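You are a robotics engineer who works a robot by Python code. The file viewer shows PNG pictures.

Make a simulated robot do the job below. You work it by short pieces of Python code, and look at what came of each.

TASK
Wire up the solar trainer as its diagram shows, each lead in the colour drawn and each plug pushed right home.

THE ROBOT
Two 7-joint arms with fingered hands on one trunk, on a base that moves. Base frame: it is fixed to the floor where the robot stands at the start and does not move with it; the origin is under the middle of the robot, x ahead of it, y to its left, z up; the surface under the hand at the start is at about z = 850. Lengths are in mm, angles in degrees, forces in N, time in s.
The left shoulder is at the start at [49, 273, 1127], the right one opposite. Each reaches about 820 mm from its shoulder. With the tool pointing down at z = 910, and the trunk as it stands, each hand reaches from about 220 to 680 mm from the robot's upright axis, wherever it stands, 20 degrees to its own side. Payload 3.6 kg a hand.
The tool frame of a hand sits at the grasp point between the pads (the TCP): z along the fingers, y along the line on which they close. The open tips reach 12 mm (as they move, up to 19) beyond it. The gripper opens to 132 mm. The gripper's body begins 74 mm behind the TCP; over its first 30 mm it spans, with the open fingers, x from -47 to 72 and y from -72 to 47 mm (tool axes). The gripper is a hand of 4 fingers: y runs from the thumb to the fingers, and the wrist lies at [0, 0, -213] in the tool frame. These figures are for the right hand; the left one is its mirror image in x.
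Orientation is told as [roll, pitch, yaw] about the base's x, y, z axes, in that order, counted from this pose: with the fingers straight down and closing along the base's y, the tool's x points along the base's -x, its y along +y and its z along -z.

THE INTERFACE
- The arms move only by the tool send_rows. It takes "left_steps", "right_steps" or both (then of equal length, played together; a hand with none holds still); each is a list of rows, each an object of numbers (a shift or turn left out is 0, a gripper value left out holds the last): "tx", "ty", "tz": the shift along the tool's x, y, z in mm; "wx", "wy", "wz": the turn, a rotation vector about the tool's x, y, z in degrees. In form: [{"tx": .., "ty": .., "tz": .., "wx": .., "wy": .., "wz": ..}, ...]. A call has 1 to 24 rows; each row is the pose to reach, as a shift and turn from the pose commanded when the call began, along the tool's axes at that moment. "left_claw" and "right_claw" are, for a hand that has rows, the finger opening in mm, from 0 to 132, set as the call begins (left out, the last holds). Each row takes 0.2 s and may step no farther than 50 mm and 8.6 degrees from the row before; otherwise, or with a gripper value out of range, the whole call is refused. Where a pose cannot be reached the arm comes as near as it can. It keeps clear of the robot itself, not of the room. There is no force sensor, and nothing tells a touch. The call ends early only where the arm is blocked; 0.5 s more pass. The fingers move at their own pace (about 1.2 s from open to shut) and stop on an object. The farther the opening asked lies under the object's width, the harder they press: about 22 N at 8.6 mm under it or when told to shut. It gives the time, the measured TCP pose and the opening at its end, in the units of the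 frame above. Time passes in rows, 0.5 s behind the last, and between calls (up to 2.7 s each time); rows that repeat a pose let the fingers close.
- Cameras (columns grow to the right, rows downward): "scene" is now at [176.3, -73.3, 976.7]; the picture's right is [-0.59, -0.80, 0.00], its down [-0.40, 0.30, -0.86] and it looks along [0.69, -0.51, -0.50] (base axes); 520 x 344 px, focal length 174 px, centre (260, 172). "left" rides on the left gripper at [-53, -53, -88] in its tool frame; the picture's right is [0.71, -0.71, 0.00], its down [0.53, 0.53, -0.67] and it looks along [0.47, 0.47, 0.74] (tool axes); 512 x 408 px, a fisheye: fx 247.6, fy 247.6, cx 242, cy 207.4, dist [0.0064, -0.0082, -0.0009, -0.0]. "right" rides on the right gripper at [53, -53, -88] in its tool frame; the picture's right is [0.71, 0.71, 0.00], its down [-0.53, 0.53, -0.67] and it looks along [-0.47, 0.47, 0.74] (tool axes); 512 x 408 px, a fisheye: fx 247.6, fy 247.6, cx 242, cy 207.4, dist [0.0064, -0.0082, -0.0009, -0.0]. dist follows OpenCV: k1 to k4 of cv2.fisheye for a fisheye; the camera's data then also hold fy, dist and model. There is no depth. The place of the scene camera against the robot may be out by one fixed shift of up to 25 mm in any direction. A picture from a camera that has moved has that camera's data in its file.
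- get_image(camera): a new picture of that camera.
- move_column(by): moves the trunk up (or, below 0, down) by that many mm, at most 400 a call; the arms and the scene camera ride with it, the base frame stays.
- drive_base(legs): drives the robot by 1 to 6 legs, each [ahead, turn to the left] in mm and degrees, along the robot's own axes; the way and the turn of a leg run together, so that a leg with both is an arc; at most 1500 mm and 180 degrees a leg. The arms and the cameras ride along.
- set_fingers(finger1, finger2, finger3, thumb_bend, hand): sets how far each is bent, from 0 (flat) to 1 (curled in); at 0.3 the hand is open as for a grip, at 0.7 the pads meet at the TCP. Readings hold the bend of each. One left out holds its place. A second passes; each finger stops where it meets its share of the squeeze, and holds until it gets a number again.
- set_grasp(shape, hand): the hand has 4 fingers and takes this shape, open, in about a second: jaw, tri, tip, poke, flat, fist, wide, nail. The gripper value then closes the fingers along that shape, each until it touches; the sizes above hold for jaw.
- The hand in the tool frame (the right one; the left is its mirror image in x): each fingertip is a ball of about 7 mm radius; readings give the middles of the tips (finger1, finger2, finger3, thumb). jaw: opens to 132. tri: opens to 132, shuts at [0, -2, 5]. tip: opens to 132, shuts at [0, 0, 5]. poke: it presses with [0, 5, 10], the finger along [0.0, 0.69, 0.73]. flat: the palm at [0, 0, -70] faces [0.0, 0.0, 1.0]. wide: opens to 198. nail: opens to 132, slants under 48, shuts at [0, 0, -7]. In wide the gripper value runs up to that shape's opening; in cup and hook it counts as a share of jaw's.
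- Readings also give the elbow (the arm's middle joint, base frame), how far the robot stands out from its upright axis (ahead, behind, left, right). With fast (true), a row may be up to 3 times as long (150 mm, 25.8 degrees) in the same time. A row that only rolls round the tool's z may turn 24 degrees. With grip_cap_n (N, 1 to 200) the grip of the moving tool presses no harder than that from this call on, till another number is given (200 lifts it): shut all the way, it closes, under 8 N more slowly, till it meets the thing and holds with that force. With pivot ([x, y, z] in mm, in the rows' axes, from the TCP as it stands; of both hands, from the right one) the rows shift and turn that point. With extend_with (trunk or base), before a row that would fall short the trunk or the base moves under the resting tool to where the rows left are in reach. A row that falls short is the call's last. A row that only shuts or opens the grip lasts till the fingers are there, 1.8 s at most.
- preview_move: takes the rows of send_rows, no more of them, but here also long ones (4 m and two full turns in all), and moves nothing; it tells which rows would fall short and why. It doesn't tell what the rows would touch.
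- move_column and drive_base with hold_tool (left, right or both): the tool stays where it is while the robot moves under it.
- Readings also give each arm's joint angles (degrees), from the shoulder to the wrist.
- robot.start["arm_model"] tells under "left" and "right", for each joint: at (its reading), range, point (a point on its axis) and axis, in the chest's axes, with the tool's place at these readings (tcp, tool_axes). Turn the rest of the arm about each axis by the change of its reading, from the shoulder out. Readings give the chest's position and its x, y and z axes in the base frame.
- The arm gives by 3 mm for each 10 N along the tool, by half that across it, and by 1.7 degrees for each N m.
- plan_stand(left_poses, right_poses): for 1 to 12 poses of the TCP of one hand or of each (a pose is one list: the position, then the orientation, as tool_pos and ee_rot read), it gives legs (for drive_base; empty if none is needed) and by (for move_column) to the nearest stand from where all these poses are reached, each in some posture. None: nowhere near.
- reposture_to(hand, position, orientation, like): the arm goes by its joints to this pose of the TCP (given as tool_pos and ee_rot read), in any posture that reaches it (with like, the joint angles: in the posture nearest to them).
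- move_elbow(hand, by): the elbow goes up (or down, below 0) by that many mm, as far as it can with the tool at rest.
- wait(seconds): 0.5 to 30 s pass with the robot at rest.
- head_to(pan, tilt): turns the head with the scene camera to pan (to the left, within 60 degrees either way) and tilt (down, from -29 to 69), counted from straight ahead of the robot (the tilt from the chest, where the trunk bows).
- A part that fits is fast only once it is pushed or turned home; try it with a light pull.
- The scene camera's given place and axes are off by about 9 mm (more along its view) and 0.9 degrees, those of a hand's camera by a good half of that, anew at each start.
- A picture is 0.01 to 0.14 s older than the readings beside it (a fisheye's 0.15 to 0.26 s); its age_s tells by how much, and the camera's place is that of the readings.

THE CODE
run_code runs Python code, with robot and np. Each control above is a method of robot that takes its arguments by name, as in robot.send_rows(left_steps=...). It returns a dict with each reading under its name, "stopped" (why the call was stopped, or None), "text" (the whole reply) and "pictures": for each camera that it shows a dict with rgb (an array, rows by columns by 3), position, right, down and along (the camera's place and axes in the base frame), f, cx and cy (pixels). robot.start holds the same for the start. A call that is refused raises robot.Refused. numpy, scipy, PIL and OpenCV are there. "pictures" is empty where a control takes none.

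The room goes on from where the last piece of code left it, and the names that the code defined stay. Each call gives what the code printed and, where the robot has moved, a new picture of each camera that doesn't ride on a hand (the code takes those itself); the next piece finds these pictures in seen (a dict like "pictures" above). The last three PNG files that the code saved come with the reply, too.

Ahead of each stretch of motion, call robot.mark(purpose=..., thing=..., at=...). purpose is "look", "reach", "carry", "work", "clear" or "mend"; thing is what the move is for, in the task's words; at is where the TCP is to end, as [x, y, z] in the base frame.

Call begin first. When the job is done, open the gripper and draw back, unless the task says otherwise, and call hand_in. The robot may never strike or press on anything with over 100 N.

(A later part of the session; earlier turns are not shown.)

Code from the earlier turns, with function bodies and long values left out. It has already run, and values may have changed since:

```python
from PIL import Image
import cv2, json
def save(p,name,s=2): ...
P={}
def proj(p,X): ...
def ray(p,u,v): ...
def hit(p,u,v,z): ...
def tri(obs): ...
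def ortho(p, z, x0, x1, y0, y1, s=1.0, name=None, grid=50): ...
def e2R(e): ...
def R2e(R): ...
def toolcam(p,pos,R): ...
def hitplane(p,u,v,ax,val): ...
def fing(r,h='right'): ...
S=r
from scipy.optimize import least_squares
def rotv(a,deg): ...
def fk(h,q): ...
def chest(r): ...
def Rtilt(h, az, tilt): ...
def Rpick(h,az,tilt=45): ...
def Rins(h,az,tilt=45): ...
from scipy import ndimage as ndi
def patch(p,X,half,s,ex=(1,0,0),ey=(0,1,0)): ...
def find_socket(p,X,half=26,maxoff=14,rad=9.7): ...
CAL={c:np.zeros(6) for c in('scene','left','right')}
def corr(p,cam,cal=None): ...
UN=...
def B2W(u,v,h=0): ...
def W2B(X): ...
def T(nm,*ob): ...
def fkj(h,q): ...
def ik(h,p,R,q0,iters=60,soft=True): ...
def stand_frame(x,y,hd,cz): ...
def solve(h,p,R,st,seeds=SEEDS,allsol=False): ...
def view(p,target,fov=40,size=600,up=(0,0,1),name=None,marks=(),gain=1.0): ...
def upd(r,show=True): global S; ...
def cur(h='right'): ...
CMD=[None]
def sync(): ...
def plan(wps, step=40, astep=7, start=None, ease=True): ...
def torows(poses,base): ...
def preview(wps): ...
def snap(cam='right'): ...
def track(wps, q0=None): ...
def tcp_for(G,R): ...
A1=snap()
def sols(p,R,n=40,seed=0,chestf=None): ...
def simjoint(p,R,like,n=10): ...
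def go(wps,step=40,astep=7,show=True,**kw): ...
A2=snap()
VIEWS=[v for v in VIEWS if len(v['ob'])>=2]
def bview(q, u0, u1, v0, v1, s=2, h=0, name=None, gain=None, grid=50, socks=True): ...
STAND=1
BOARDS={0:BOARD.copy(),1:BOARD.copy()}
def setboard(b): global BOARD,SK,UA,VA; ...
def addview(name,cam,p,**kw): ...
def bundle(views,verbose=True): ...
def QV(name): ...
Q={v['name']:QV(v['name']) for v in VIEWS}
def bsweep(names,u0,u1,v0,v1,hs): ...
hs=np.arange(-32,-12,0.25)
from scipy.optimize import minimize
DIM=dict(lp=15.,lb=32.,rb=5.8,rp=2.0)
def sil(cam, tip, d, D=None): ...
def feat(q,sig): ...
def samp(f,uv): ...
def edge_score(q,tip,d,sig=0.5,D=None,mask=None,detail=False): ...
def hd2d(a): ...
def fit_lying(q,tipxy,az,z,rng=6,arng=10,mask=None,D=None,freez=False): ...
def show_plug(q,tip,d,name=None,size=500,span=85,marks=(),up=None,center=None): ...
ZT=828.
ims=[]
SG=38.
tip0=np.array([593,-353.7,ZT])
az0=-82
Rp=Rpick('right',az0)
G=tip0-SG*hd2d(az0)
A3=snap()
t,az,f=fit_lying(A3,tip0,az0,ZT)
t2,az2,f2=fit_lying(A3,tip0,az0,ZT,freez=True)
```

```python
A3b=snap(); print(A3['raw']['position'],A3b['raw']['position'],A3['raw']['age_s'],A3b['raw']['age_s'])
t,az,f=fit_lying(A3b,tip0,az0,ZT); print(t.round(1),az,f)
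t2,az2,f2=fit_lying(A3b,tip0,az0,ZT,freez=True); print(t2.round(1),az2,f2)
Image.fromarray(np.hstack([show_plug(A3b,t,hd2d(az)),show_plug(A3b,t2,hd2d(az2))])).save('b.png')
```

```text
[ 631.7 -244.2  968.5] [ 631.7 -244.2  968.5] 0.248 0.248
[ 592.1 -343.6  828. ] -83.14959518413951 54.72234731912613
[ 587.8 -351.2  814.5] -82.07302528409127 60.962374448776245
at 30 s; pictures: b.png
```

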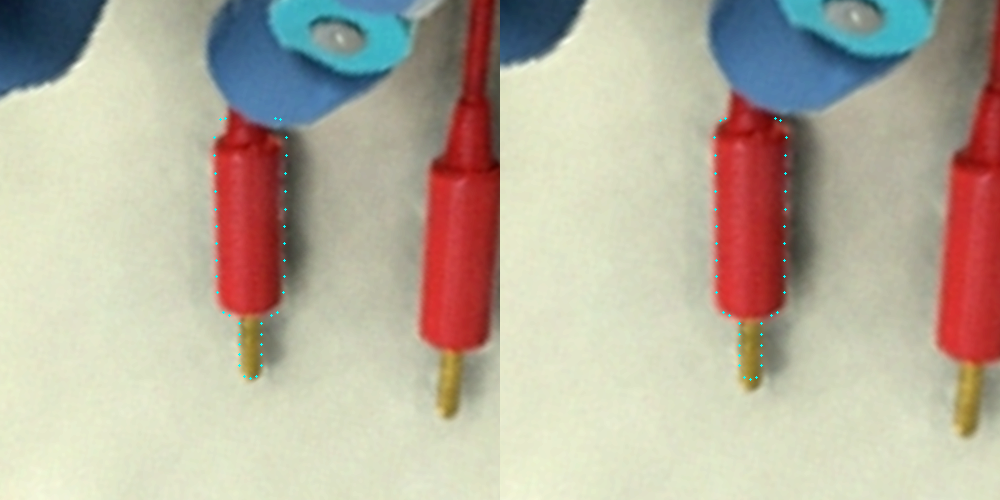

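```python
upd(robot.wait(seconds=0.5))
A3b=snap(); print(A3['raw']['position'],A3b['raw']['position'],A3['raw']['age_s'],A3b['raw']['age_s'])
t,az,f=fit_lying(A3b,tip0,az0,ZT); print(t.round(1),az,f)
t2,az2,f2=fit_lying(A3b,tip0,az0,ZT,freez=True); print(t2.round(1),az2,f2)
Image.fromarray(np.hstack([show_plug(A3b,t,hd2d(az)),show_plug(A3b,t2,hd2d(az2))])).save('b.png')
```

```text
t 30.1 stop None pos [582.2, -276.9, 866.6] [-0.2, 45.0, 97.6] q [40.6, 63.0, -90.2, 85.2, -122.7, 85.1, 78.9] elb [501.2, -302.4, 1243.6] chest [19.1, -19.7, 1349.5] [20.0, -23.1, 39.9]
[ 631.7 -244.2  968.5] [ 631.5 -244.   968.9] 0.248 0.224
[ 589.7 -352.8  828. ] -82.17150304069332 59.17354014515877
[ 587.7 -355.3  822.7] -82.00089169490542 60.57243055105209
at 30 s; pictures: scene, b.png
```

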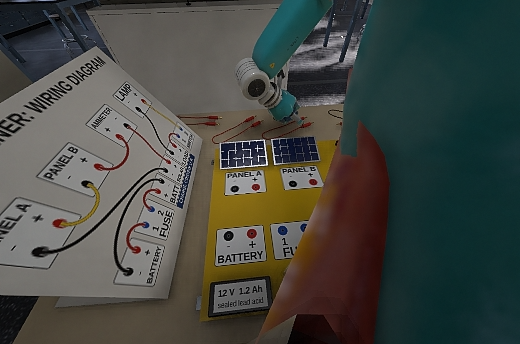

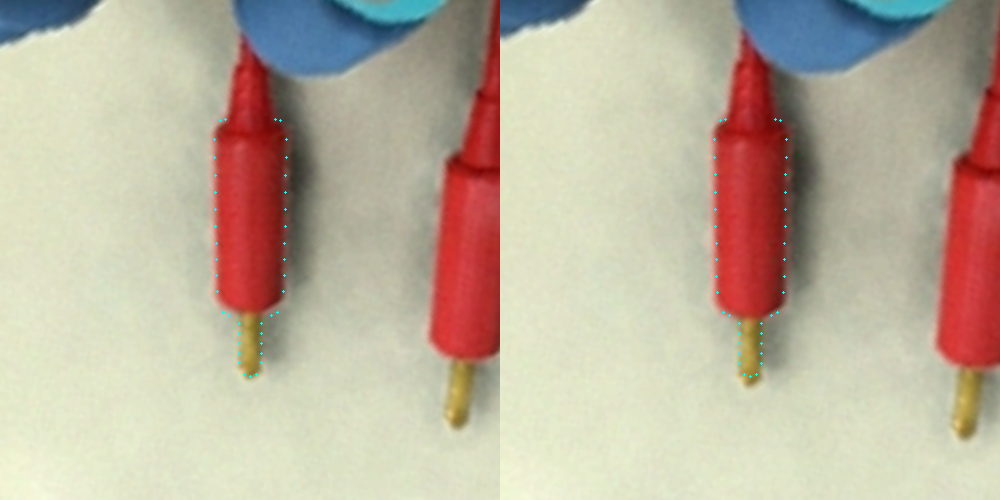

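```python
for v in VIEWS:
    if v['name'] in('A1','A2'): v['loose']=True
VIEWS[:]=[v for v in VIEWS if not v.get('loose')]
bundle(VIEWS)
def look(cam='right',wait=0.5):
    if wait: upd(robot.wait(seconds=wait),False)
    return snap(cam)
q=corr(A3b['raw'],'right'); DIM.update(lp=16.,lb=30.5,rb=6.)
t,az,f=fit_lying(q,tip0,az0,ZT); print(t.round(1),az,f)
Rp=Rpick('right',az); G=t-SG*hd2d(az); G[2]=828.5
go([(tcp_for(G+[0,0,10],Rp)-8*Rp[:,2],Rp),(tcp_for(G,Rp),Rp)],step=15)
A4=look(); upd(S); fing(S); print('meas-cmd',cur()[0]-CMD[0][0]); save(A4,'a.png')
t,az,f=fit_lying(A4,t,az,ZT); print(t.round(1),az,f)
t2,az2,f2=fit_lying(A4,t,az,ZT,freez=True); print(t2.round(1),az2,f2)
Image.fromarray(np.hstack([show_plug(A4,t,hd2d(az)),show_plug(A4,t2,hd2d(az2))])).save('b.png')
```

```text
boards {0: [302.72, 16.75, 852.68, -14.91], 1: [300.68, 14.61, 852.68, -14.83]}
right [-3.11 -2.18  0.94  0.02  0.07  0.52] scene [ 2.52  0.42 -8.43 -0.93 -0.17  0.79]
[ 589.5 -349.2  828. ] -82.49330796252258 60.03387492895126
t 31.4 stop None pos [583.7, -306.7, 832.8] [-0.2, 45.0, 97.2] q [36.7, 60.7, -90.9, 77.4, -124.1, 79.0, 76.7] elb [494.8, -308.7, 1222.9] chest [19.0, -19.8, 1349.5] [20.0, -23.1, 39.9]
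  meas-cmd [-0.3  0.7  0.1] [ 0.  -0.1 -0.2]
t 31.9 stop None pos [583.7, -306.7, 833.1] [-0.2, 45.0, 97.2] q [36.7, 60.8, -90.9, 77.5, -124.2, 79.0, 76.8] elb [494.8, -308.7, 1222.9] chest [19.0, -19.8, 1349.5] [20.0, -23.1, 39.9]
None [1.0, 0.62, 0.88, 0.63] [[-17.0, 0.3, -41.0], [-0.4, 19.7, 4.5], [11.5, -0.3, -20.0], [-0.6, -17.2, 4.2]] 36.4 fingers t 31.9
meas-cmd [-0.25852367  0.65352465  0.35735931]
[ 591.  -349.4  828. ] -83.16624182562343 58.00487533211708
[ 590.  -350.9  825.6] -82.87225151481456 58.8957462310791
at 32 s; pictures: scene, a.png, b.png
```

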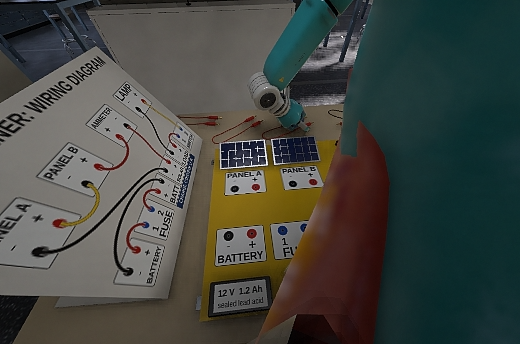

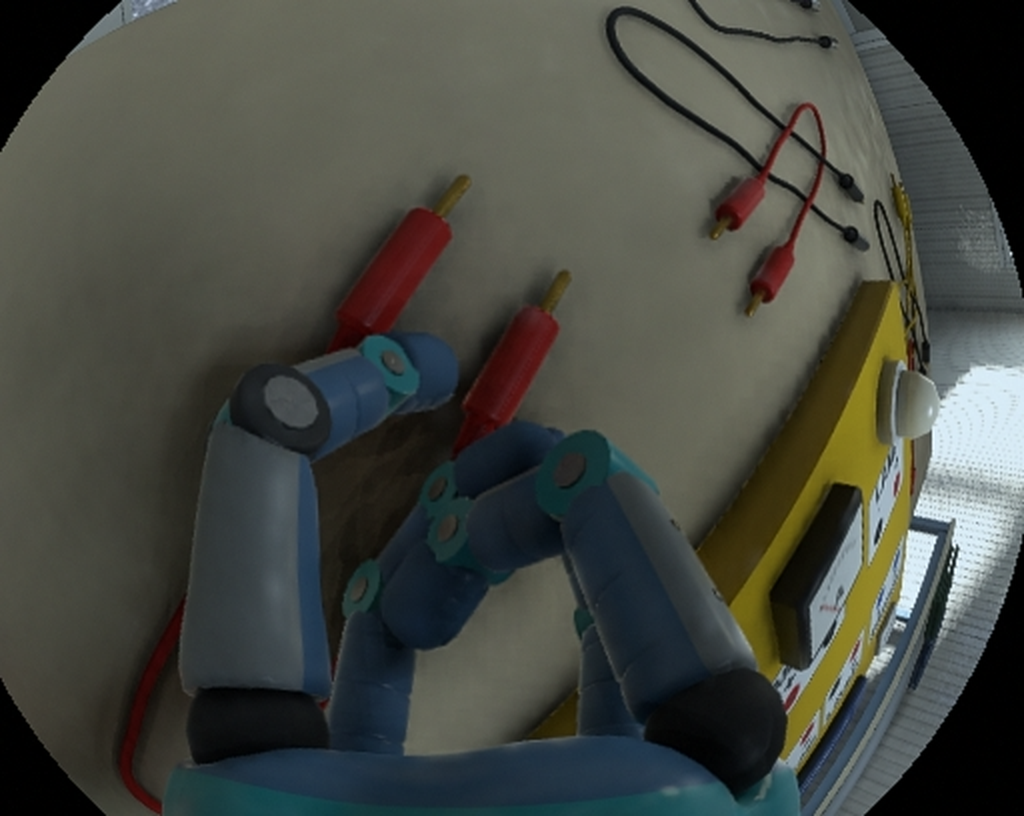

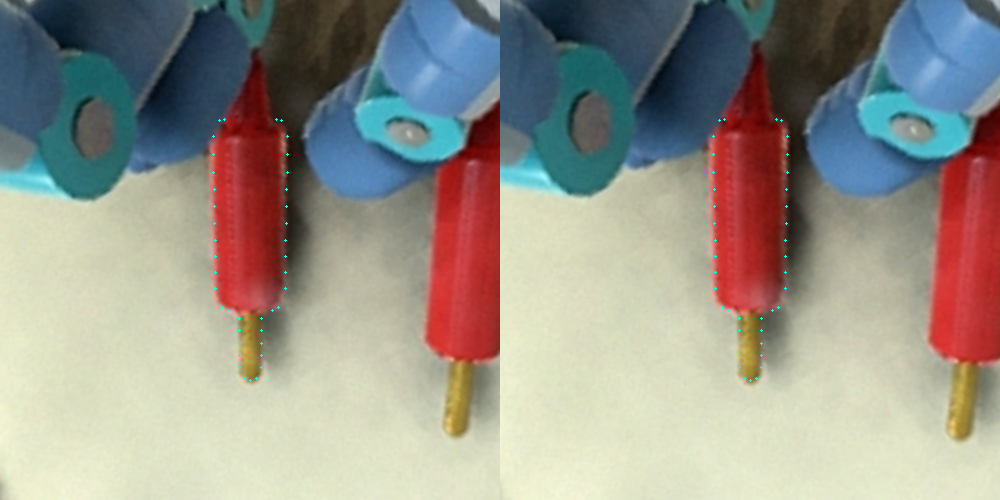

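```python
q3=corr(A3b['raw'],'right'); q4=corr(A4['raw'],'right')
zs=np.arange(815,840,0.25)
print(sweep([q3,q4],535,560,-480,-410,zs),sweep([q3,q4],495,525,-480,-410,zs),sweep([q3,q4],615,640,-360,-312,zs),sweep([q3,q4],578,600,-360,-312,zs))
print(sweep([QV('right'),q4],535,560,-480,-410,zs),sweep([QV('right'),q3],495,525,-480,-410,zs))
pos,R=cur(); qt=toolcam(q4,pos,R); print(qt['position'])
im=cv2.resize(A4['rgb'],None,fx=3,fy=3,interpolation=cv2.INTER_CUBIC); im=np.clip(im*1.6,0,255).astype(np.uint8)
for t_ in S['right_fingertips']:
    u,v=(proj(qt,t_)+.5)*3-.5; cv2.circle(im,(int(u),int(v)),int(3*247.6*7/np.linalg.norm(t_-qt['position'])),(0,255,0),1)
Image.fromarray(im[350:1050,450:1150]).save('a.png')
```

```text
Traceback (most recent call last):
  File "code36", line 4, in <module>
    print(sweep([q3,q4],535,560,-480,-410,zs),sweep([q3,q4],495,525,-480,-410,zs),sweep([q3,q4],615,640,-360,-312,zs),sweep([q3,q4],578,600,-360,-312,zs))
          ^^^^^
NameError: name 'sweep' is not defined
at 32 s; pictures: none, as the robot has not moved
```

```python
def sweep(qs,x0,x1,y0,y1,zs):
    out=[]
    for z in zs:
        fs=[]
        for q in qs:
            im=ortho(q,z,x0,x1,y0,y1,2,grid=0).astype(float); f=(im[...,0]-im[...,1])/(im.sum(2)+30); f=ndi.gaussian_filter(f,1); f-=f.mean(); fs.append(f/np.linalg.norm(f))
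        out.append(np.mean([np.sum(fs[i]*fs[j]) for i in range(len(fs)) for j in range(i)]))
    return float(zs[int(np.argmax(out))]),round(float(max(out)),3)
print(sweep([q3,q4],535,560,-480,-410,zs),sweep([q3,q4],495,525,-480,-410,zs),sweep([q3,q4],615,640,-360,-312,zs),sweep([q3,q4],578,600,-360,-312,zs))
print(sweep([QV('right'),q4],535,560,-480,-410,zs),sweep([QV('right'),q3],495,525,-480,-410,zs))
pos,R=cur(); qt=toolcam(q4,pos,R); print(qt['position'])
im=cv2.resize(A4['rgb'],None,fx=3,fy=3,interpolation=cv2.INTER_CUBIC); im=np.clip(im*1.6,0,255).astype(np.uint8)
for t_ in S['right_fingertips']:
    u,v=(proj(qt,t_)+.5)*3-.5; cv2.circle(im,(int(u),int(v)),int(3*247.6*7/np.linalg.norm(t_-qt['position'])),(0,255,0),1)
Image.fromarray(im[350:1050,450:1150]).save('a.png')
```

```text
(815.0, 0.969) (816.25, 0.968) (815.25, 0.969) (818.0, 0.966)
(830.75, 0.358) (832.0, 0.445)
[ 51.56672215 -57.78207227 -86.15284063]
at 32 s; pictures: a.png
```

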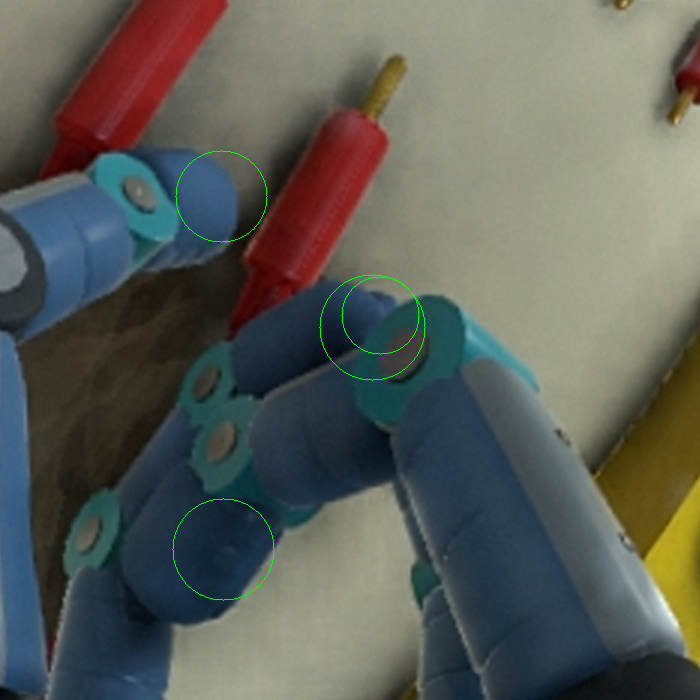

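```python
print(A3b['raw']['position'],A4['raw']['position'],A3b['raw']['along'],A4['raw']['along'],A4['raw']['age_s'])
im=cv2.resize(P['right2']['rgb'],None,fx=3,fy=3,interpolation=cv2.INTER_CUBIC); im=np.clip(im*1.7,0,255).astype(np.uint8)
Image.fromarray(im[220:1050,130:1350]).save('a.png')
Image.fromarray(np.hstack([bview(corr(a['raw'],'right'),280,580,60,280,2,socks=True) for a in(A3b,A4)])).save('b.png')
```

```text
[ 631.5 -244.   968.9] [ 634.7 -275.   933.2] [-0.4402 -0.2537 -0.8614] [-0.4416 -0.2497 -0.8618] 0.256
at 32 s; pictures: a.png, b.png
```

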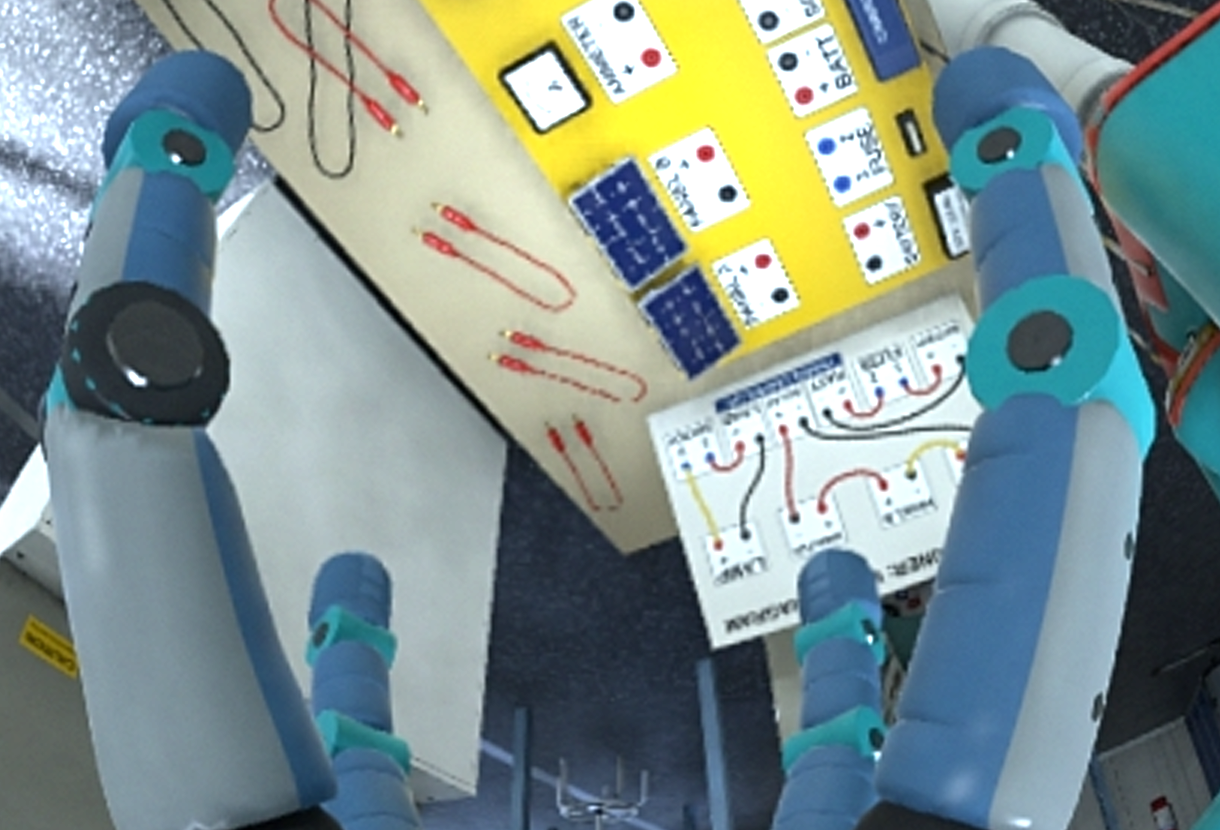

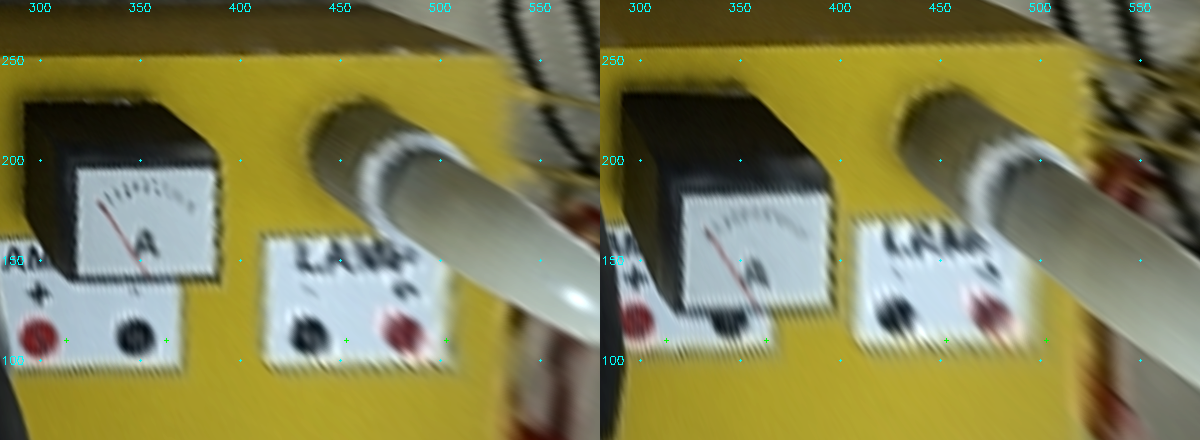

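```python
def manual_view(name,a,guess):
    q=corr(a['raw'],'right'); ob={}
    for k,(u,v) in guess.items():
        f=find_socket(q,B2W(u,v),half=22,maxoff=6,rad=9.3)
        ob[k]=f[0] if f is not None else proj(q,B2W(u,v)); print(name,k,None if f is None else W2B(f[2]).round(1))
    VIEWS.append(dict(name=name,cam='right',p=a['raw'],ob=ob,stand=STAND))
manual_view('A3b',A3b,{'AM+':(299,112.5),'AM-':(347.5,112.5),'L-':(434.5,112.8),'L+':(481.5,113)})
manual_view('A4',A4,{'AM+':(298,120.5),'L-':(427.5,122.5),'L+':(475.5,123)})
# hand features in the start picture (3x crop coordinates)
HF=lambda u,v:np.array([(u+130+.5)/3-.5,(v+220+.5)/3-.5])
CAPS=[HF(997,146),HF(868,631),HF(321,636),HF(183,147)]   # finger1, finger2, finger3, thumb: last joint caps
TIPS=[HF(997,105),HF(838,590),HF(352,590),HF(190,108)]
NOM=dict(P['right']); NOM.update(position=np.array([53.,-53,-88]),right=np.array([.7071,.7071,0]),down=np.array([-.526,.526,-.668]),along=np.array([-.4725,.4725,.744]))
def handres(cal,hp):
    q=corr(NOM,'right',cal); r,w,z,zt=hp
    X=np.array([[r,-w,z],[w,r,z],[-r,-w,z],[w,-r,z]]); Xt=np.array([[72.3,0,zt],[0,72.3,zt],[-72.3,0,zt],[0,-72.8,zt]])
    return np.r_[(proj(q,X)-CAPS).ravel()/1.2,(proj(q,Xt)-TIPS).ravel()/2.,(zt-4)/3]
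s=least_squares(lambda x:np.r_[handres(x[:6],x[6:]),x[:6]/[4,4,4,.4,.4,.4]],[0,0,0,0,0,0,63,8,-22,5]); print(s.x.round(2),s.fun.round(1))
HP=s.x[6:].copy()
def bundle(views,verbose=True):
    cams=list(CAL); sts=sorted({v['stand'] for v in views}); n0=23+3*len(sts)
    def unpack(x):
        cal={c:x[1+6*i:7+6*i] for i,c in enumerate(cams)}
        bs={s:np.array([x[23+3*i],x[24+3*i],x[0],x[25+3*i]]) for i,s in enumerate(sts)}
        return bs,cal,x[n0:].reshape(-1,6)
    def res(x,split=False):
        bs,cal,e=unpack(x); out=[]
        for v,ei in zip(views,e):
            b=bs[v['stand']]; a=np.radians(b[3]); V=np.array([np.cos(a),np.sin(a),0]); U=np.array([np.sin(a),-np.cos(a),0])
            q=corr(v['p'],v['cam'],cal[v['cam']]+ei); uv=np.array([UN[k] for k in v['ob']],float)
            out.append((proj(q,b[:3]+uv[:,:1]*U+uv[:,1:]*V)-np.array(list(v['ob'].values()))).ravel()/0.2)
        if split: return out
        for c in cams: out.append(cal[c]/(np.array([8,8,10,.7,.7,.7]) if c=='scene' else np.array([4,4,5,.4,.4,.4])))
        for v,ei in zip(views,e): out.append(ei/(np.array([2,2,2,.2,.2,.2]) if v['cam']=='scene' else np.array([.9,.9,.9,.13,.13,.13])))
        out.append(handres(cal['right'],x[19:23]))
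        return np.concatenate(out)
    x0=np.r_[BOARD[2],np.concatenate([CAL[c] for c in cams]),HP,np.concatenate([BOARDS[s][[0,1,3]] for s in sts]),np.concatenate([v.get('e',np.zeros(6)) for v in views])]
    s=least_squares(res,x0,loss='soft_l1',f_scale=2,max_nfev=40)
    bs,cal,e=unpack(s.x); BOARDS.update(bs); setboard(BOARDS[STAND]); HP[:]=s.x[19:23]
    for c in cams: CAL[c]=cal[c].copy()
    for v,ei in zip(views,e): v['e']=ei
    if verbose:
        print('boards',{k:b.round(2).tolist() for k,b in bs.items() if k>=STAND-1}); print('right',CAL['right'].round(2),'scene',CAL['scene'].round(2),HP.round(1),corr(NOM,'right')['position'].round(1))
        if verbose>1:
            for v,o_,ei in list(zip(views,res(s.x,True),e))[-verbose*3:]: print(v['name'],len(v['ob']),'rms px',(0.2*np.sqrt(np.mean(o_**2))).round(2),ei.round(2))
bundle(VIEWS,3)
ims=[]
for n in('A3b','A4'):
    q=QV(n); uu,hh=np.meshgrid(300+np.arange(1200)/4,20-np.arange(280)/4)
    X=BOARD[:3]+uu[...,None]*UA+250*VA+hh[...,None]*np.array([0,0,1.]); uv=proj(q,X).astype(np.float32)
    im=np.clip(cv2.remap(q['rgb'],uv[...,0],uv[...,1],cv2.INTER_CUBIC)*2.0,0,255).astype(np.uint8)
    for h in(0,-10,-20,-30,-40): cv2.line(im,(0,(20-h)*4),(30,(20-h)*4),(0,255,255),1); cv2.line(im,(600,(20-h)*4),(630,(20-h)*4),(0,255,255),1); cv2.putText(im,str(h),(32,(20-h)*4+4),0,.4,(0,255,255))
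    ims.append(im)
Image.fromarray(np.vstack(ims)).save('a.png')
```

```text
A3b AM+ [299.2 110.9  -0. ]
A3b AM- [347.6 111.4  -0. ]
A3b L- [434.6 112.   -0. ]
A3b L+ [481.5 113.1  -0. ]
A4 AM+ None
A4 L- [427.9 122.1  -0. ]
A4 L+ None
[ 6.200e-01 -4.210e+00  2.700e+00  2.000e-01  2.000e-02  1.400e-01
  6.693e+01  6.420e+00 -1.525e+01  1.290e+00] [ 0.4 -0.3 -0.   0.6 -0.1 -0.6  0.4  0.3 -0.4  0.3 -0.2 -0.5 -0.  -0.3
 -0.6 -0.  -0.9  0.2 -1.1  0.7  0.5  0.   0.3]
boards {0: [298.2, 19.18, 848.08, -14.71], 1: [293.47, 18.55, 848.08, -14.56]}
right [ 0.1  -5.71  4.16  0.07  0.25  0.38] scene [ 3.37  7.12 -9.31 -0.96 -0.34  0.64] [ 66.9   6.5 -13.4   3.1] [ 54.1 -54.  -81.1]
scene 20 rms px 0.09 [-0.41 -1.44 -1.61  0.03 -0.02  0.05]
left 12 rms px 0.03 [-0.16  0.33  0.28 -0.07  0.   -0.01]
right 19 rms px 0.05 [ 0.13  0.07  0.37 -0.04  0.    0.04]
scene2 20 rms px 0.04 [1.73 0.1  1.57 0.03 0.06 0.03]
left2 18 rms px 0.03 [ 0.14 -0.22 -0.11  0.06  0.03 -0.  ]
right2 20 rms px 0.04 [-0.29  0.12 -0.21 -0.02 -0.06  0.01]
s3 7 rms px 0.03 [-1.    1.82 -0.31 -0.13 -0.06 -0.04]
A3b 4 rms px 0.07 [-0.03 -0.5   0.39  0.08  0.   -0.  ]
A4 3 rms px 0.23 [ 0.1   0.14 -0.47 -0.03  0.06  0.03]
at 32 s; pictures: a.png
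```

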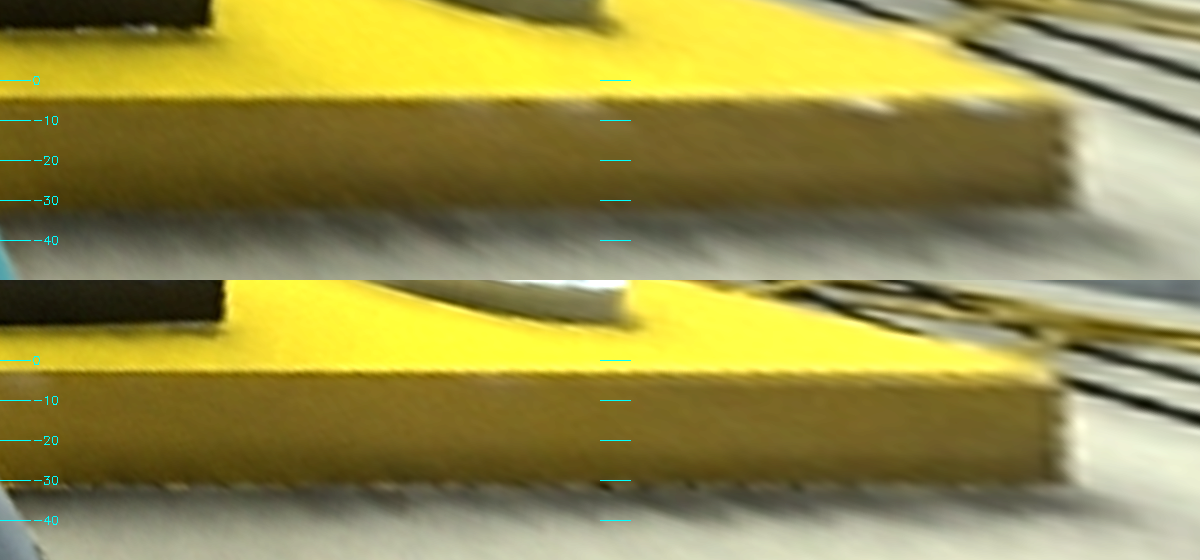

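```python
ZT=825.7; GP=np.array([0,0,5.])
q4=QV('A4'); t,az,f=fit_lying(q4,[590,-354],-83,ZT); print(t.round(1),az,f)
t3,az3,f3=fit_lying(QV('A3b'),[590,-354],-83,ZT); print(t3.round(1),az3,f3)
G=t-SG*hd2d(az); G[2]=827.
pos,R=cur(); Gnow=pos+R@GP; print('shift',(G-Gnow).round(1))
go([(CMD[0][0]+G-Gnow,CMD[0][1])],step=10); fing(S)
r=upd(robot.set_fingers(finger2=0.75,thumb_bend=0.75,hand='right')); fing(r)
A5=look(); fing(S); print('meas-cmd',(cur()[0]-CMD[0][0]).round(1))
save(A5,'a.png')
```

```text
[ 588.9 -355.8  825.7] -82.8467125580245 58.70427268743515
[ 588.3 -356.   825.7] -82.32792972002706 60.481139063835144
shift [ 0.  -7.9 -2.6]
t 32.6 stop None pos [583.0, -314.7, 831.3] [-0.1, 45.1, 97.2] q [36.1, 61.2, -91.0, 77.0, -124.4, 78.1, 76.4] elb [493.1, -309.9, 1221.9] chest [18.7, -19.7, 1349.5] [20.0, -23.1, 39.9]
  meas-cmd [-1.   0.6  1.1] [-0.1 -0.1 -0.2]
None [1.0, 0.63, 0.88, 0.63] [[-17.0, 0.3, -41.0], [0.0, 18.8, 5.5], [11.5, -0.3, -20.0], [-0.6, -17.2, 4.2]] 36.4 fingers t 32.6
t 33.9 stop None pos [585.4, -314.0, 832.7] [-0.1, 45.1, 97.2] q [36.3, 61.3, -91.0, 77.1, -124.3, 78.3, 76.3] elb [494.4, -307.9, 1225.6] chest [18.6, -19.3, 1349.5] [20.0, -23.1, 39.9]
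None [1.0, 0.63, 0.88, 0.78] [[-17.0, 0.3, -41.0], [-0.5, 18.1, 6.8], [11.5, -0.3, -20.0], [-0.1, -0.5, 2.9]] 30.8 fingers t 33.9
None [1.0, 0.63, 0.88, 0.77] [[-17.0, 0.3, -41.0], [-0.5, 18.1, 6.8], [11.5, -0.3, -20.0], [-0.1, -0.5, 2.9]] 30.7 fingers t 34.4
meas-cmd [1.4 1.2 2.4]
at 34 s; pictures: scene, a.png
```

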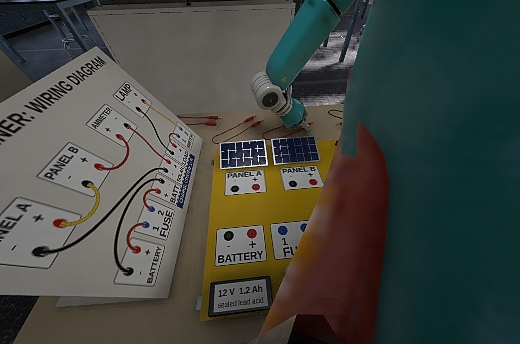

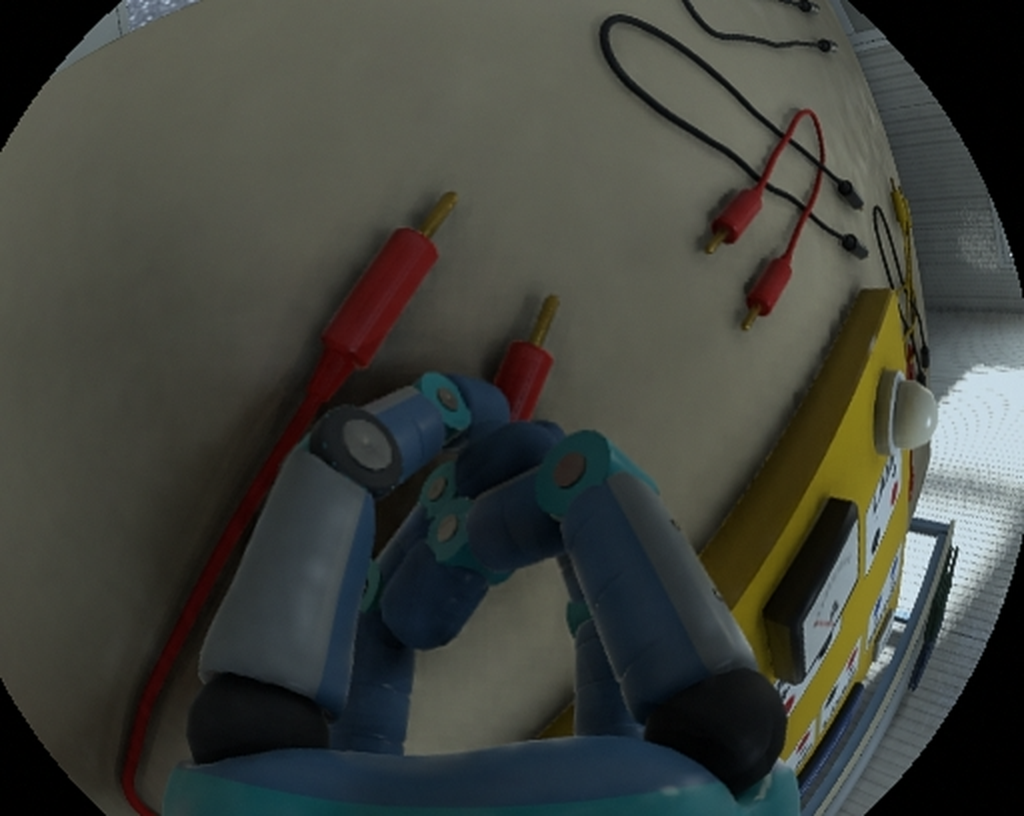

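```python
pos,R=cur()
t,az,f=fit_lying(A5,[585,-356],-75,ZT,rng=8,arng=15); print(t.round(1),az,f)
print('tip in tool',(R.T@(t-pos)).round(1),'dir',(R.T@hd2d(az)).round(2))
for i in(1,3):
    X=pos+R@np.array(S['right_fingertips'][i]); d=hd2d(az); print(X.round(1),'s',((t-X)@d).round(1),'lat',((X-t)@np.cross([0,0,1],d)).round(1))
show_plug(A5,t,hd2d(az),'a.png',800,100,marks=[pos+R@np.array(S['right_fingertips'][i]) for i in(1,3)]);
```

```text
[ 587.8 -355.9  825.7] -74.10603767108148 46.93425112962723
tip in tool [24.6  2.9 34.5] dir [ 0.7  -0.15  0.7 ]
[ 568.  -320.8  827.4] s 39.2 lat -9.4
[ 586.1 -316.   830.5] s 38.9 lat 9.3
at 34 s; pictures: a.png
```

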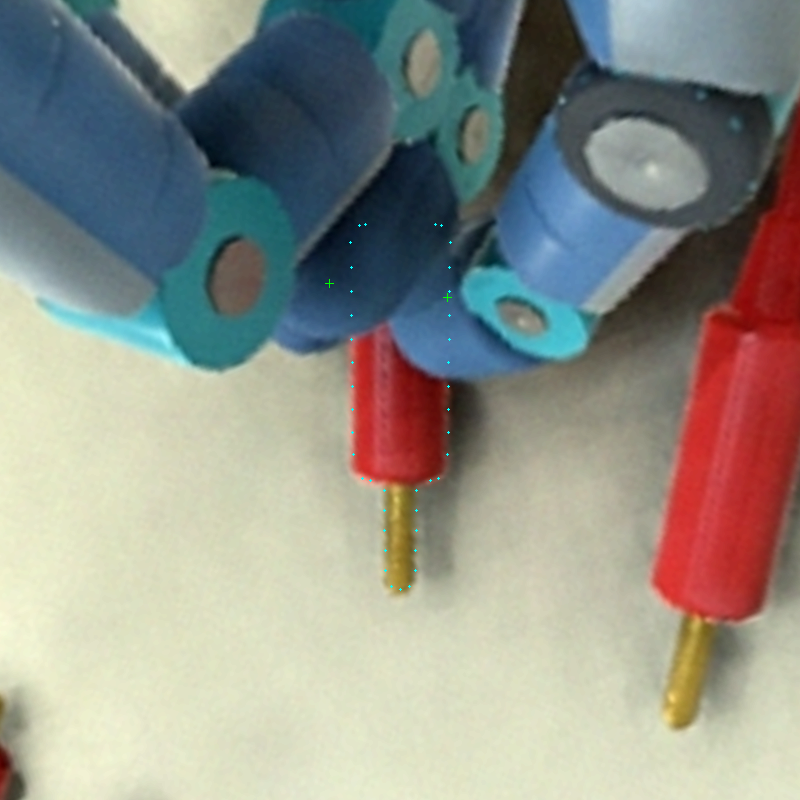

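```python
robot.mark(purpose="mend",thing="red lead plug",at=[577,-316,833])
r=upd(robot.set_fingers(finger2=0.62,thumb_bend=0.62,hand='right'),False); fing(r)
A6=snap()
t,az,f=fit_lying(A6,t,az,ZT,rng=4,arng=10); print(t.round(1),az,f)
Rp=Rpick('right',az); G=t-SG*hd2d(az); G[2]=829.8
go([(tcp_for(G,Rp),Rp)],step=10); fing(S)
A6=look(); t,az,f=fit_lying(A6,t,az,ZT,rng=4,arng=10); pos,R=cur(); print(t.round(1),az,'tip in tool',(R.T@(t-pos)).round(1),'dir',(R.T@hd2d(az)).round(2)); fing(S)
r=upd(robot.set_fingers(finger2=0.75,thumb_bend=0.75,hand='right')); fing(r)
A7=look(); fing(S); print('meas-cmd',(cur()[0]-CMD[0][0]).round(1))
t,az,f=fit_lying(A7,t,az,ZT,rng=4,arng=10); pos,R=cur(); print(t.round(1),az,'tip in tool',(R.T@(t-pos)).round(1),'dir',(R.T@hd2d(az)).round(2))
show_plug(A7,t,hd2d(az),'a.png',700,100,marks=[pos+R@np.array(S['right_fingertips'][i]) for i in(1,3)]);
```

```text
None [1.0, 0.62, 0.88, 0.58] [[-17.0, 0.3, -41.0], [-0.3, 19.2, 7.6], [11.5, -0.3, -20.0], [-0.1, -27.7, 6.1]] 42.0 fingers t 35.6
[ 587.8 -356.4  825.7] -78.3137194515523 53.7877981364727
t 37.0 stop None pos [580.6, -316.8, 833.5] [-0.1, 44.9, 101.6] q [36.0, 62.6, -92.3, 81.3, -127.9, 77.8, 77.2] elb [489.3, -318.7, 1228.1] chest [19.0, -18.5, 1350.1] [20.0, -23.1, 39.9]
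  meas-cmd [ 1.2 -1.1  0.2] [ 0.1 -0.  -0. ]
None [1.0, 0.62, 0.88, 0.62] [[-17.0, 0.3, -41.0], [0.3, 19.1, 6.0], [11.5, -0.3, -20.0], [0.1, -23.7, 7.0]] 41.4 fingers t 37.0
[ 589.1 -356.4  825.7] -79.9989110954642 tip in tool [23.2 -0.3 34. ] dir [0.71 0.03 0.71]
None [1.0, 0.62, 0.88, 0.62] [[-17.0, 0.3, -41.0], [0.3, 19.1, 6.0], [11.5, -0.3, -20.0], [0.1, -23.7, 7.0]] 41.1 fingers t 37.5
t 38.7 stop None pos [580.7, -316.7, 833.8] [0.0, 44.9, 101.5] q [36.0, 62.6, -92.3, 81.3, -127.7, 77.8, 77.0] elb [495.1, -319.1, 1230.4] chest [19.1, -18.3, 1350.2] [20.0, -23.1, 39.9]
None [1.0, 0.65, 0.88, 0.77] [[-17.0, 0.3, -41.0], [-0.3, 14.2, 5.8], [11.5, -0.3, -20.0], [0.8, -4.2, 3.6]] 33.2 fingers t 38.7
None [1.0, 0.65, 0.88, 0.76] [[-17.0, 0.3, -41.0], [-0.3, 14.2, 5.8], [11.5, -0.3, -20.0], [0.8, -4.2, 3.6]] 33.4 fingers t 39.2
meas-cmd [ 1.3 -0.9  0.6]
[ 588.7 -355.4  825.7] -71.95044119647032 tip in tool [22.3 -0.1 33.8] dir [ 0.7  -0.11  0.7 ]
at 39 s; pictures: scene, a.png
```

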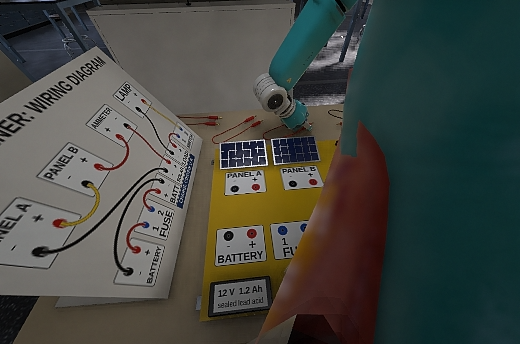

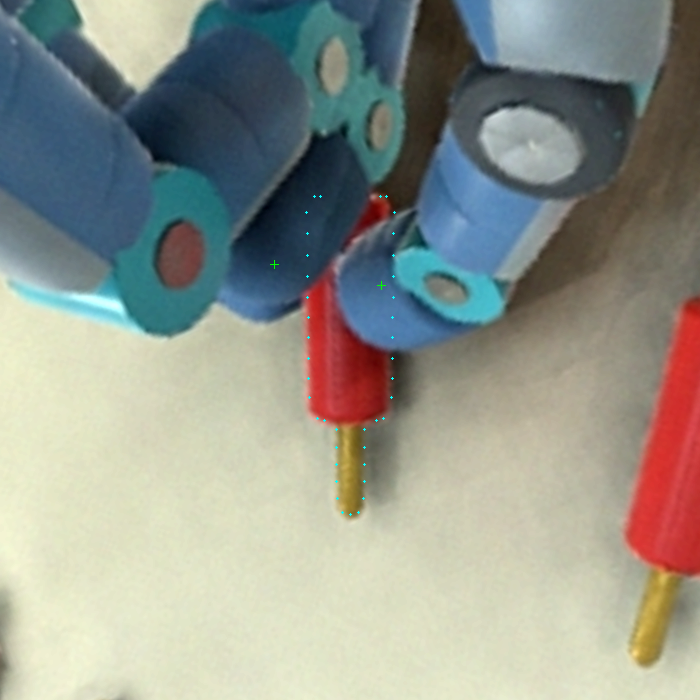

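```python
robot.mark(purpose="carry",thing="red lead plug",at=[580,-316,864])
go([(CMD[0][0]+[0,0,30],CMD[0][1])],step=10); fing(S)
A8=look(); fing(S)
def crop(q,box=(190,110,330,260),s=5,g=1.7):
    return np.clip(cv2.resize(q['rgb'][box[1]:box[3],box[0]:box[2]],None,fx=s,fy=s,interpolation=cv2.INTER_CUBIC)*float(g),0,255).astype(np.uint8)
Image.fromarray(np.hstack([crop(A7),crop(A8)])).save('a.png')
```

```text
t 40.7 stop None pos [578.7, -316.0, 862.1] [0.0, 44.7, 101.5] q [38.9, 67.4, -93.6, 88.6, -126.4, 80.1, 78.4] elb [498.8, -326.6, 1253.0] chest [21.6, -19.2, 1348.4] [20.0, -23.1, 39.9]
  meas-cmd [-0.7 -0.3 -1.2] [ 0.3  0.1 -0.2]
None [1.0, 0.68, 0.88, 0.78] [[-17.0, 0.3, -41.0], [0.2, 10.4, 4.6], [11.5, -0.3, -20.0], [0.0, -2.9, 3.8]] 32.4 fingers t 40.7
None [1.0, 0.68, 0.88, 0.77] [[-17.0, 0.3, -41.0], [0.2, 10.4, 4.6], [11.5, -0.3, -20.0], [0.0, -2.9, 3.8]] 32.7 fingers t 41.2
at 41 s; pictures: scene, a.png
```

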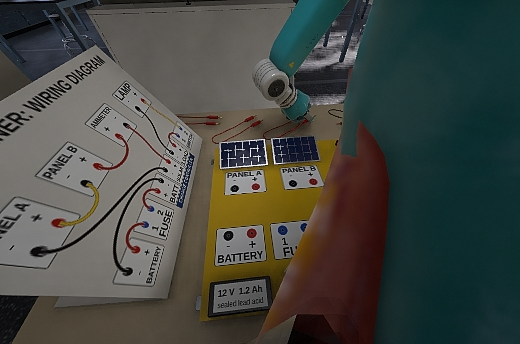

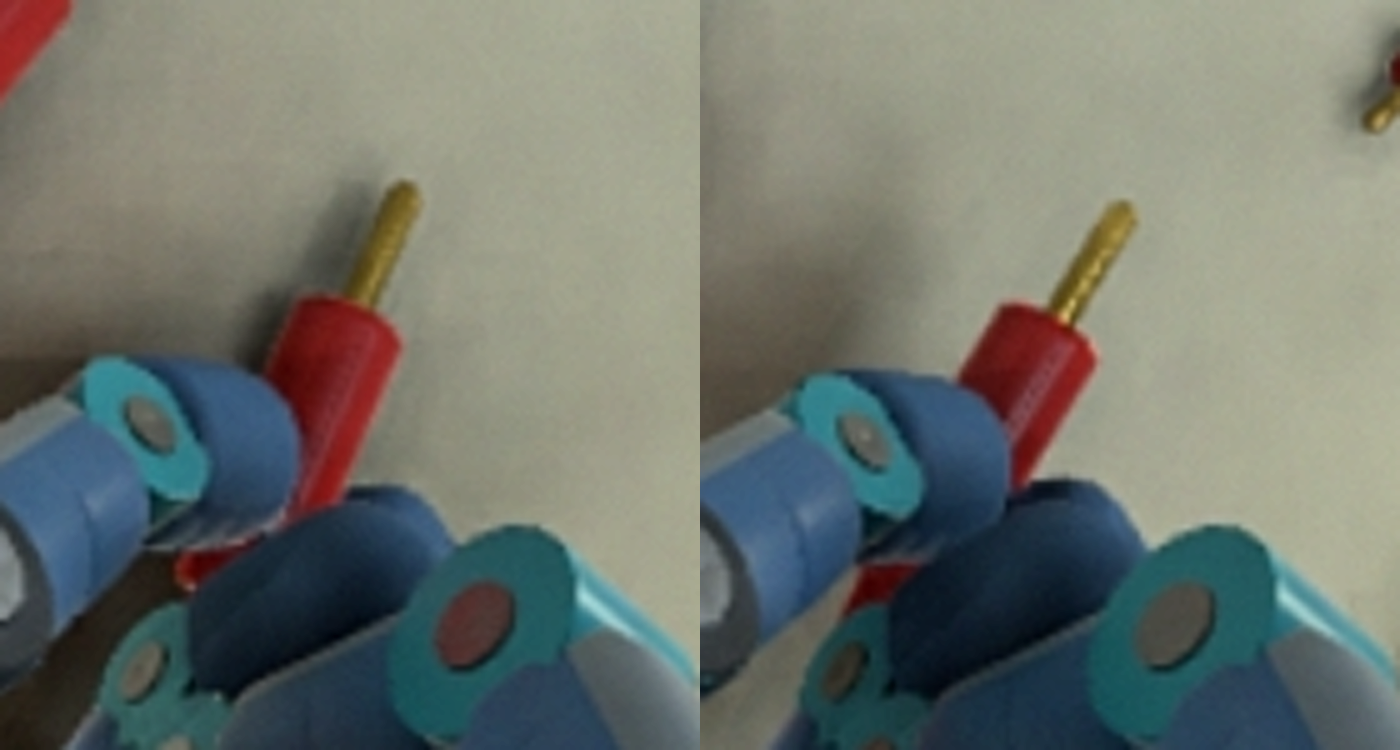

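```python
def dirt(pitch,yaw):
    a=np.radians(pitch); b=np.radians(yaw); return np.array([np.sin(a)*np.cos(b),np.sin(b),np.cos(a)*np.cos(b)])
def handcam(q):
    c=corr(NOM,'right'); c['rgb']=q['rgb']
    for k in list(c):
        if isinstance(k,tuple): del c[k]
    return c
def polymask(pts,s=1):
    m=np.zeros((408,512),np.uint8); cv2.fillPoly(m,[np.round(np.array(p_)).astype(np.int32) for p_ in pts],1); return cv2.GaussianBlur(m.astype(np.float32),(0,0),1)
def bluemask(q,grow=2):
    f=cv2.GaussianBlur(q['rgb'].astype(np.float32),(0,0),0.8); m=(f[...,2]>1.45*f[...,0]+4)
    m=ndi.binary_opening(m,iterations=1); m=ndi.binary_dilation(m,iterations=grow); return m.astype(np.float32)
def fit_free(qt,tip,pitch,yaw,mask,prior=None,ntry=12,seed=0):
    rng=np.random.default_rng(seed); rs=[]
    def sc(x,sig):
        d=dirt(x[3]*2,x[4]*2); t=x[:3]+15*d
        return -edge_score(qt,t,d,sig,None,mask)+(prior(t,d) if prior else 0)
    x0=np.r_[tip-15*dirt(pitch,yaw),pitch/2,yaw/2]
    for i in range(ntry):
        x=x0+(rng.normal(size=5)*[2,2,2,2,2] if i else 0)
        for sig in(1.2,0.4):
            r=minimize(sc,x,args=(sig,),method='Nelder-Mead',options=dict(initial_simplex=x+np.vstack([0*x,np.eye(5)*sig*1.5]),xatol=.03,fatol=.005,maxfev=500)); x=r.x
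        rs.append((r.fun,x))
    rs.sort(key=lambda t:t[0]); return [(round(-f,2),x[:3]+15*dirt(x[3]*2,x[4]*2),x[3]*2,x[4]*2) for f,x in rs]
for a in(A7,A8):
    qt=handcam(a); rs=fit_free(qt,np.array([23,0,34.]),45,-4,bluemask(a))
    for f,t,pi,ya in rs[:4]: print(f,t.round(1),round(pi,1),round(ya,1),'at s=38',(t-38*dirt(pi,ya)).round(1))
f,t,pi,ya=rs[0]
show_plug(qt,t,dirt(pi,ya),'b.png',600,marks=[S['right_fingertips'][i] for i in(1,3)])
save(A8,'a.png')
s_=snap('scene'); view(s_,cur()[0],16,600,name='c.png',gain=1.6);
```

```text
47.19 [20.4  4.1 42.9] 61.2 -18.0 at s=38 [-11.3  15.8  25.5]
46.93 [21.4  2.8 39.5] 54.4 -12.7 at s=38 [-8.8 11.1 17.9]
45.37 [22.8 -0.1 33.5] 49.0 -10.4 at s=38 [-5.3  6.7  9. ]
45.29 [23.  -0.1 33.4] 49.8 -10.3 at s=38 [-5.6  6.7  9.3]
46.1 [21.7  5.3 37.5] 58.6 -5.7 at s=38 [-10.6   9.1  17.8]
45.7 [21.9  4.3 35.8] 55.1 -4.8 at s=38 [-9.2  7.5 14.2]
45.7 [21.8  4.3 35.8] 55.2 -4.9 at s=38 [-9.3  7.5 14.2]
45.66 [21.9  4.2 35.6] 54.8 -4.6 at s=38 [-9.   7.2 13.7]
at 41 s; pictures: b.png, a.png, c.png
```

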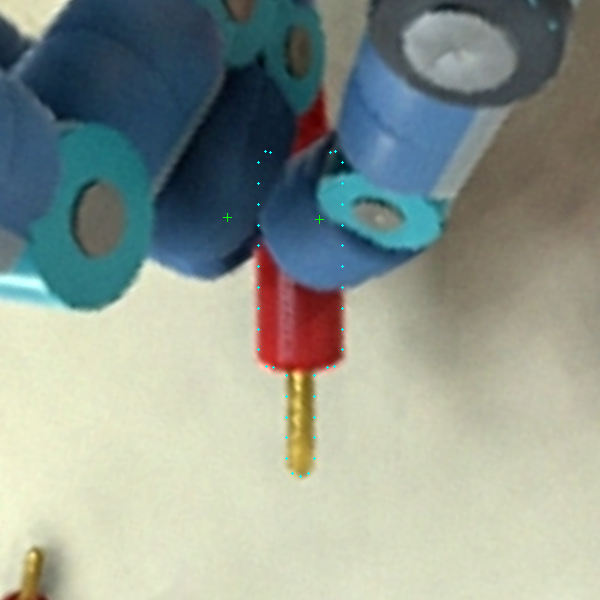

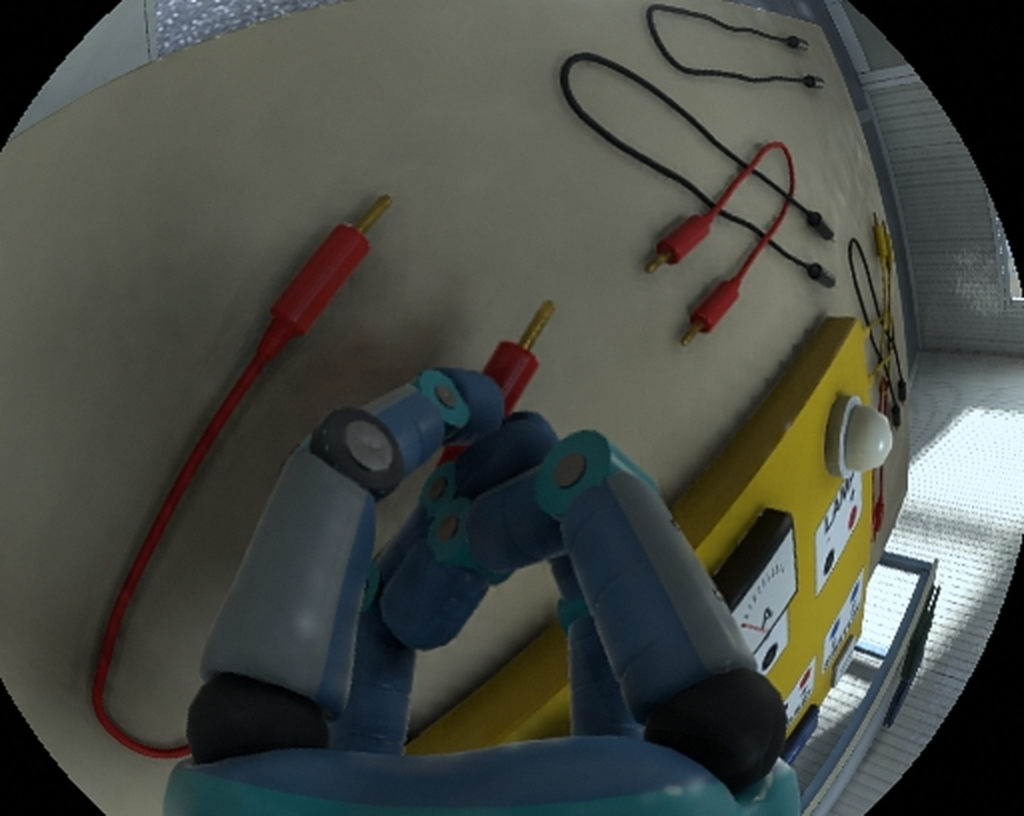

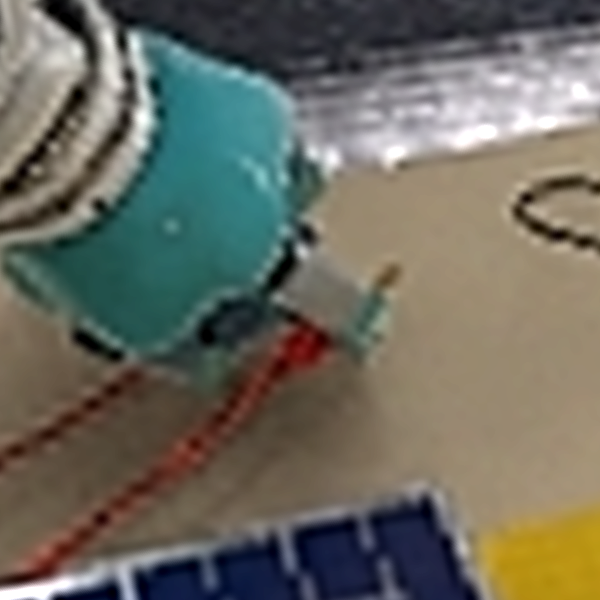

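```python
A9=look(wait=1.5); fing(S)
Image.fromarray(np.hstack([crop(A8),crop(A9)])).save('a.png')
```

```text
None [1.0, 0.68, 0.88, 0.78] [[-17.0, 0.3, -41.0], [0.2, 10.4, 4.6], [11.5, -0.3, -20.0], [0.0, -2.9, 3.8]] 32.7 fingers t 42.7
at 43 s; pictures: scene, a.png
```

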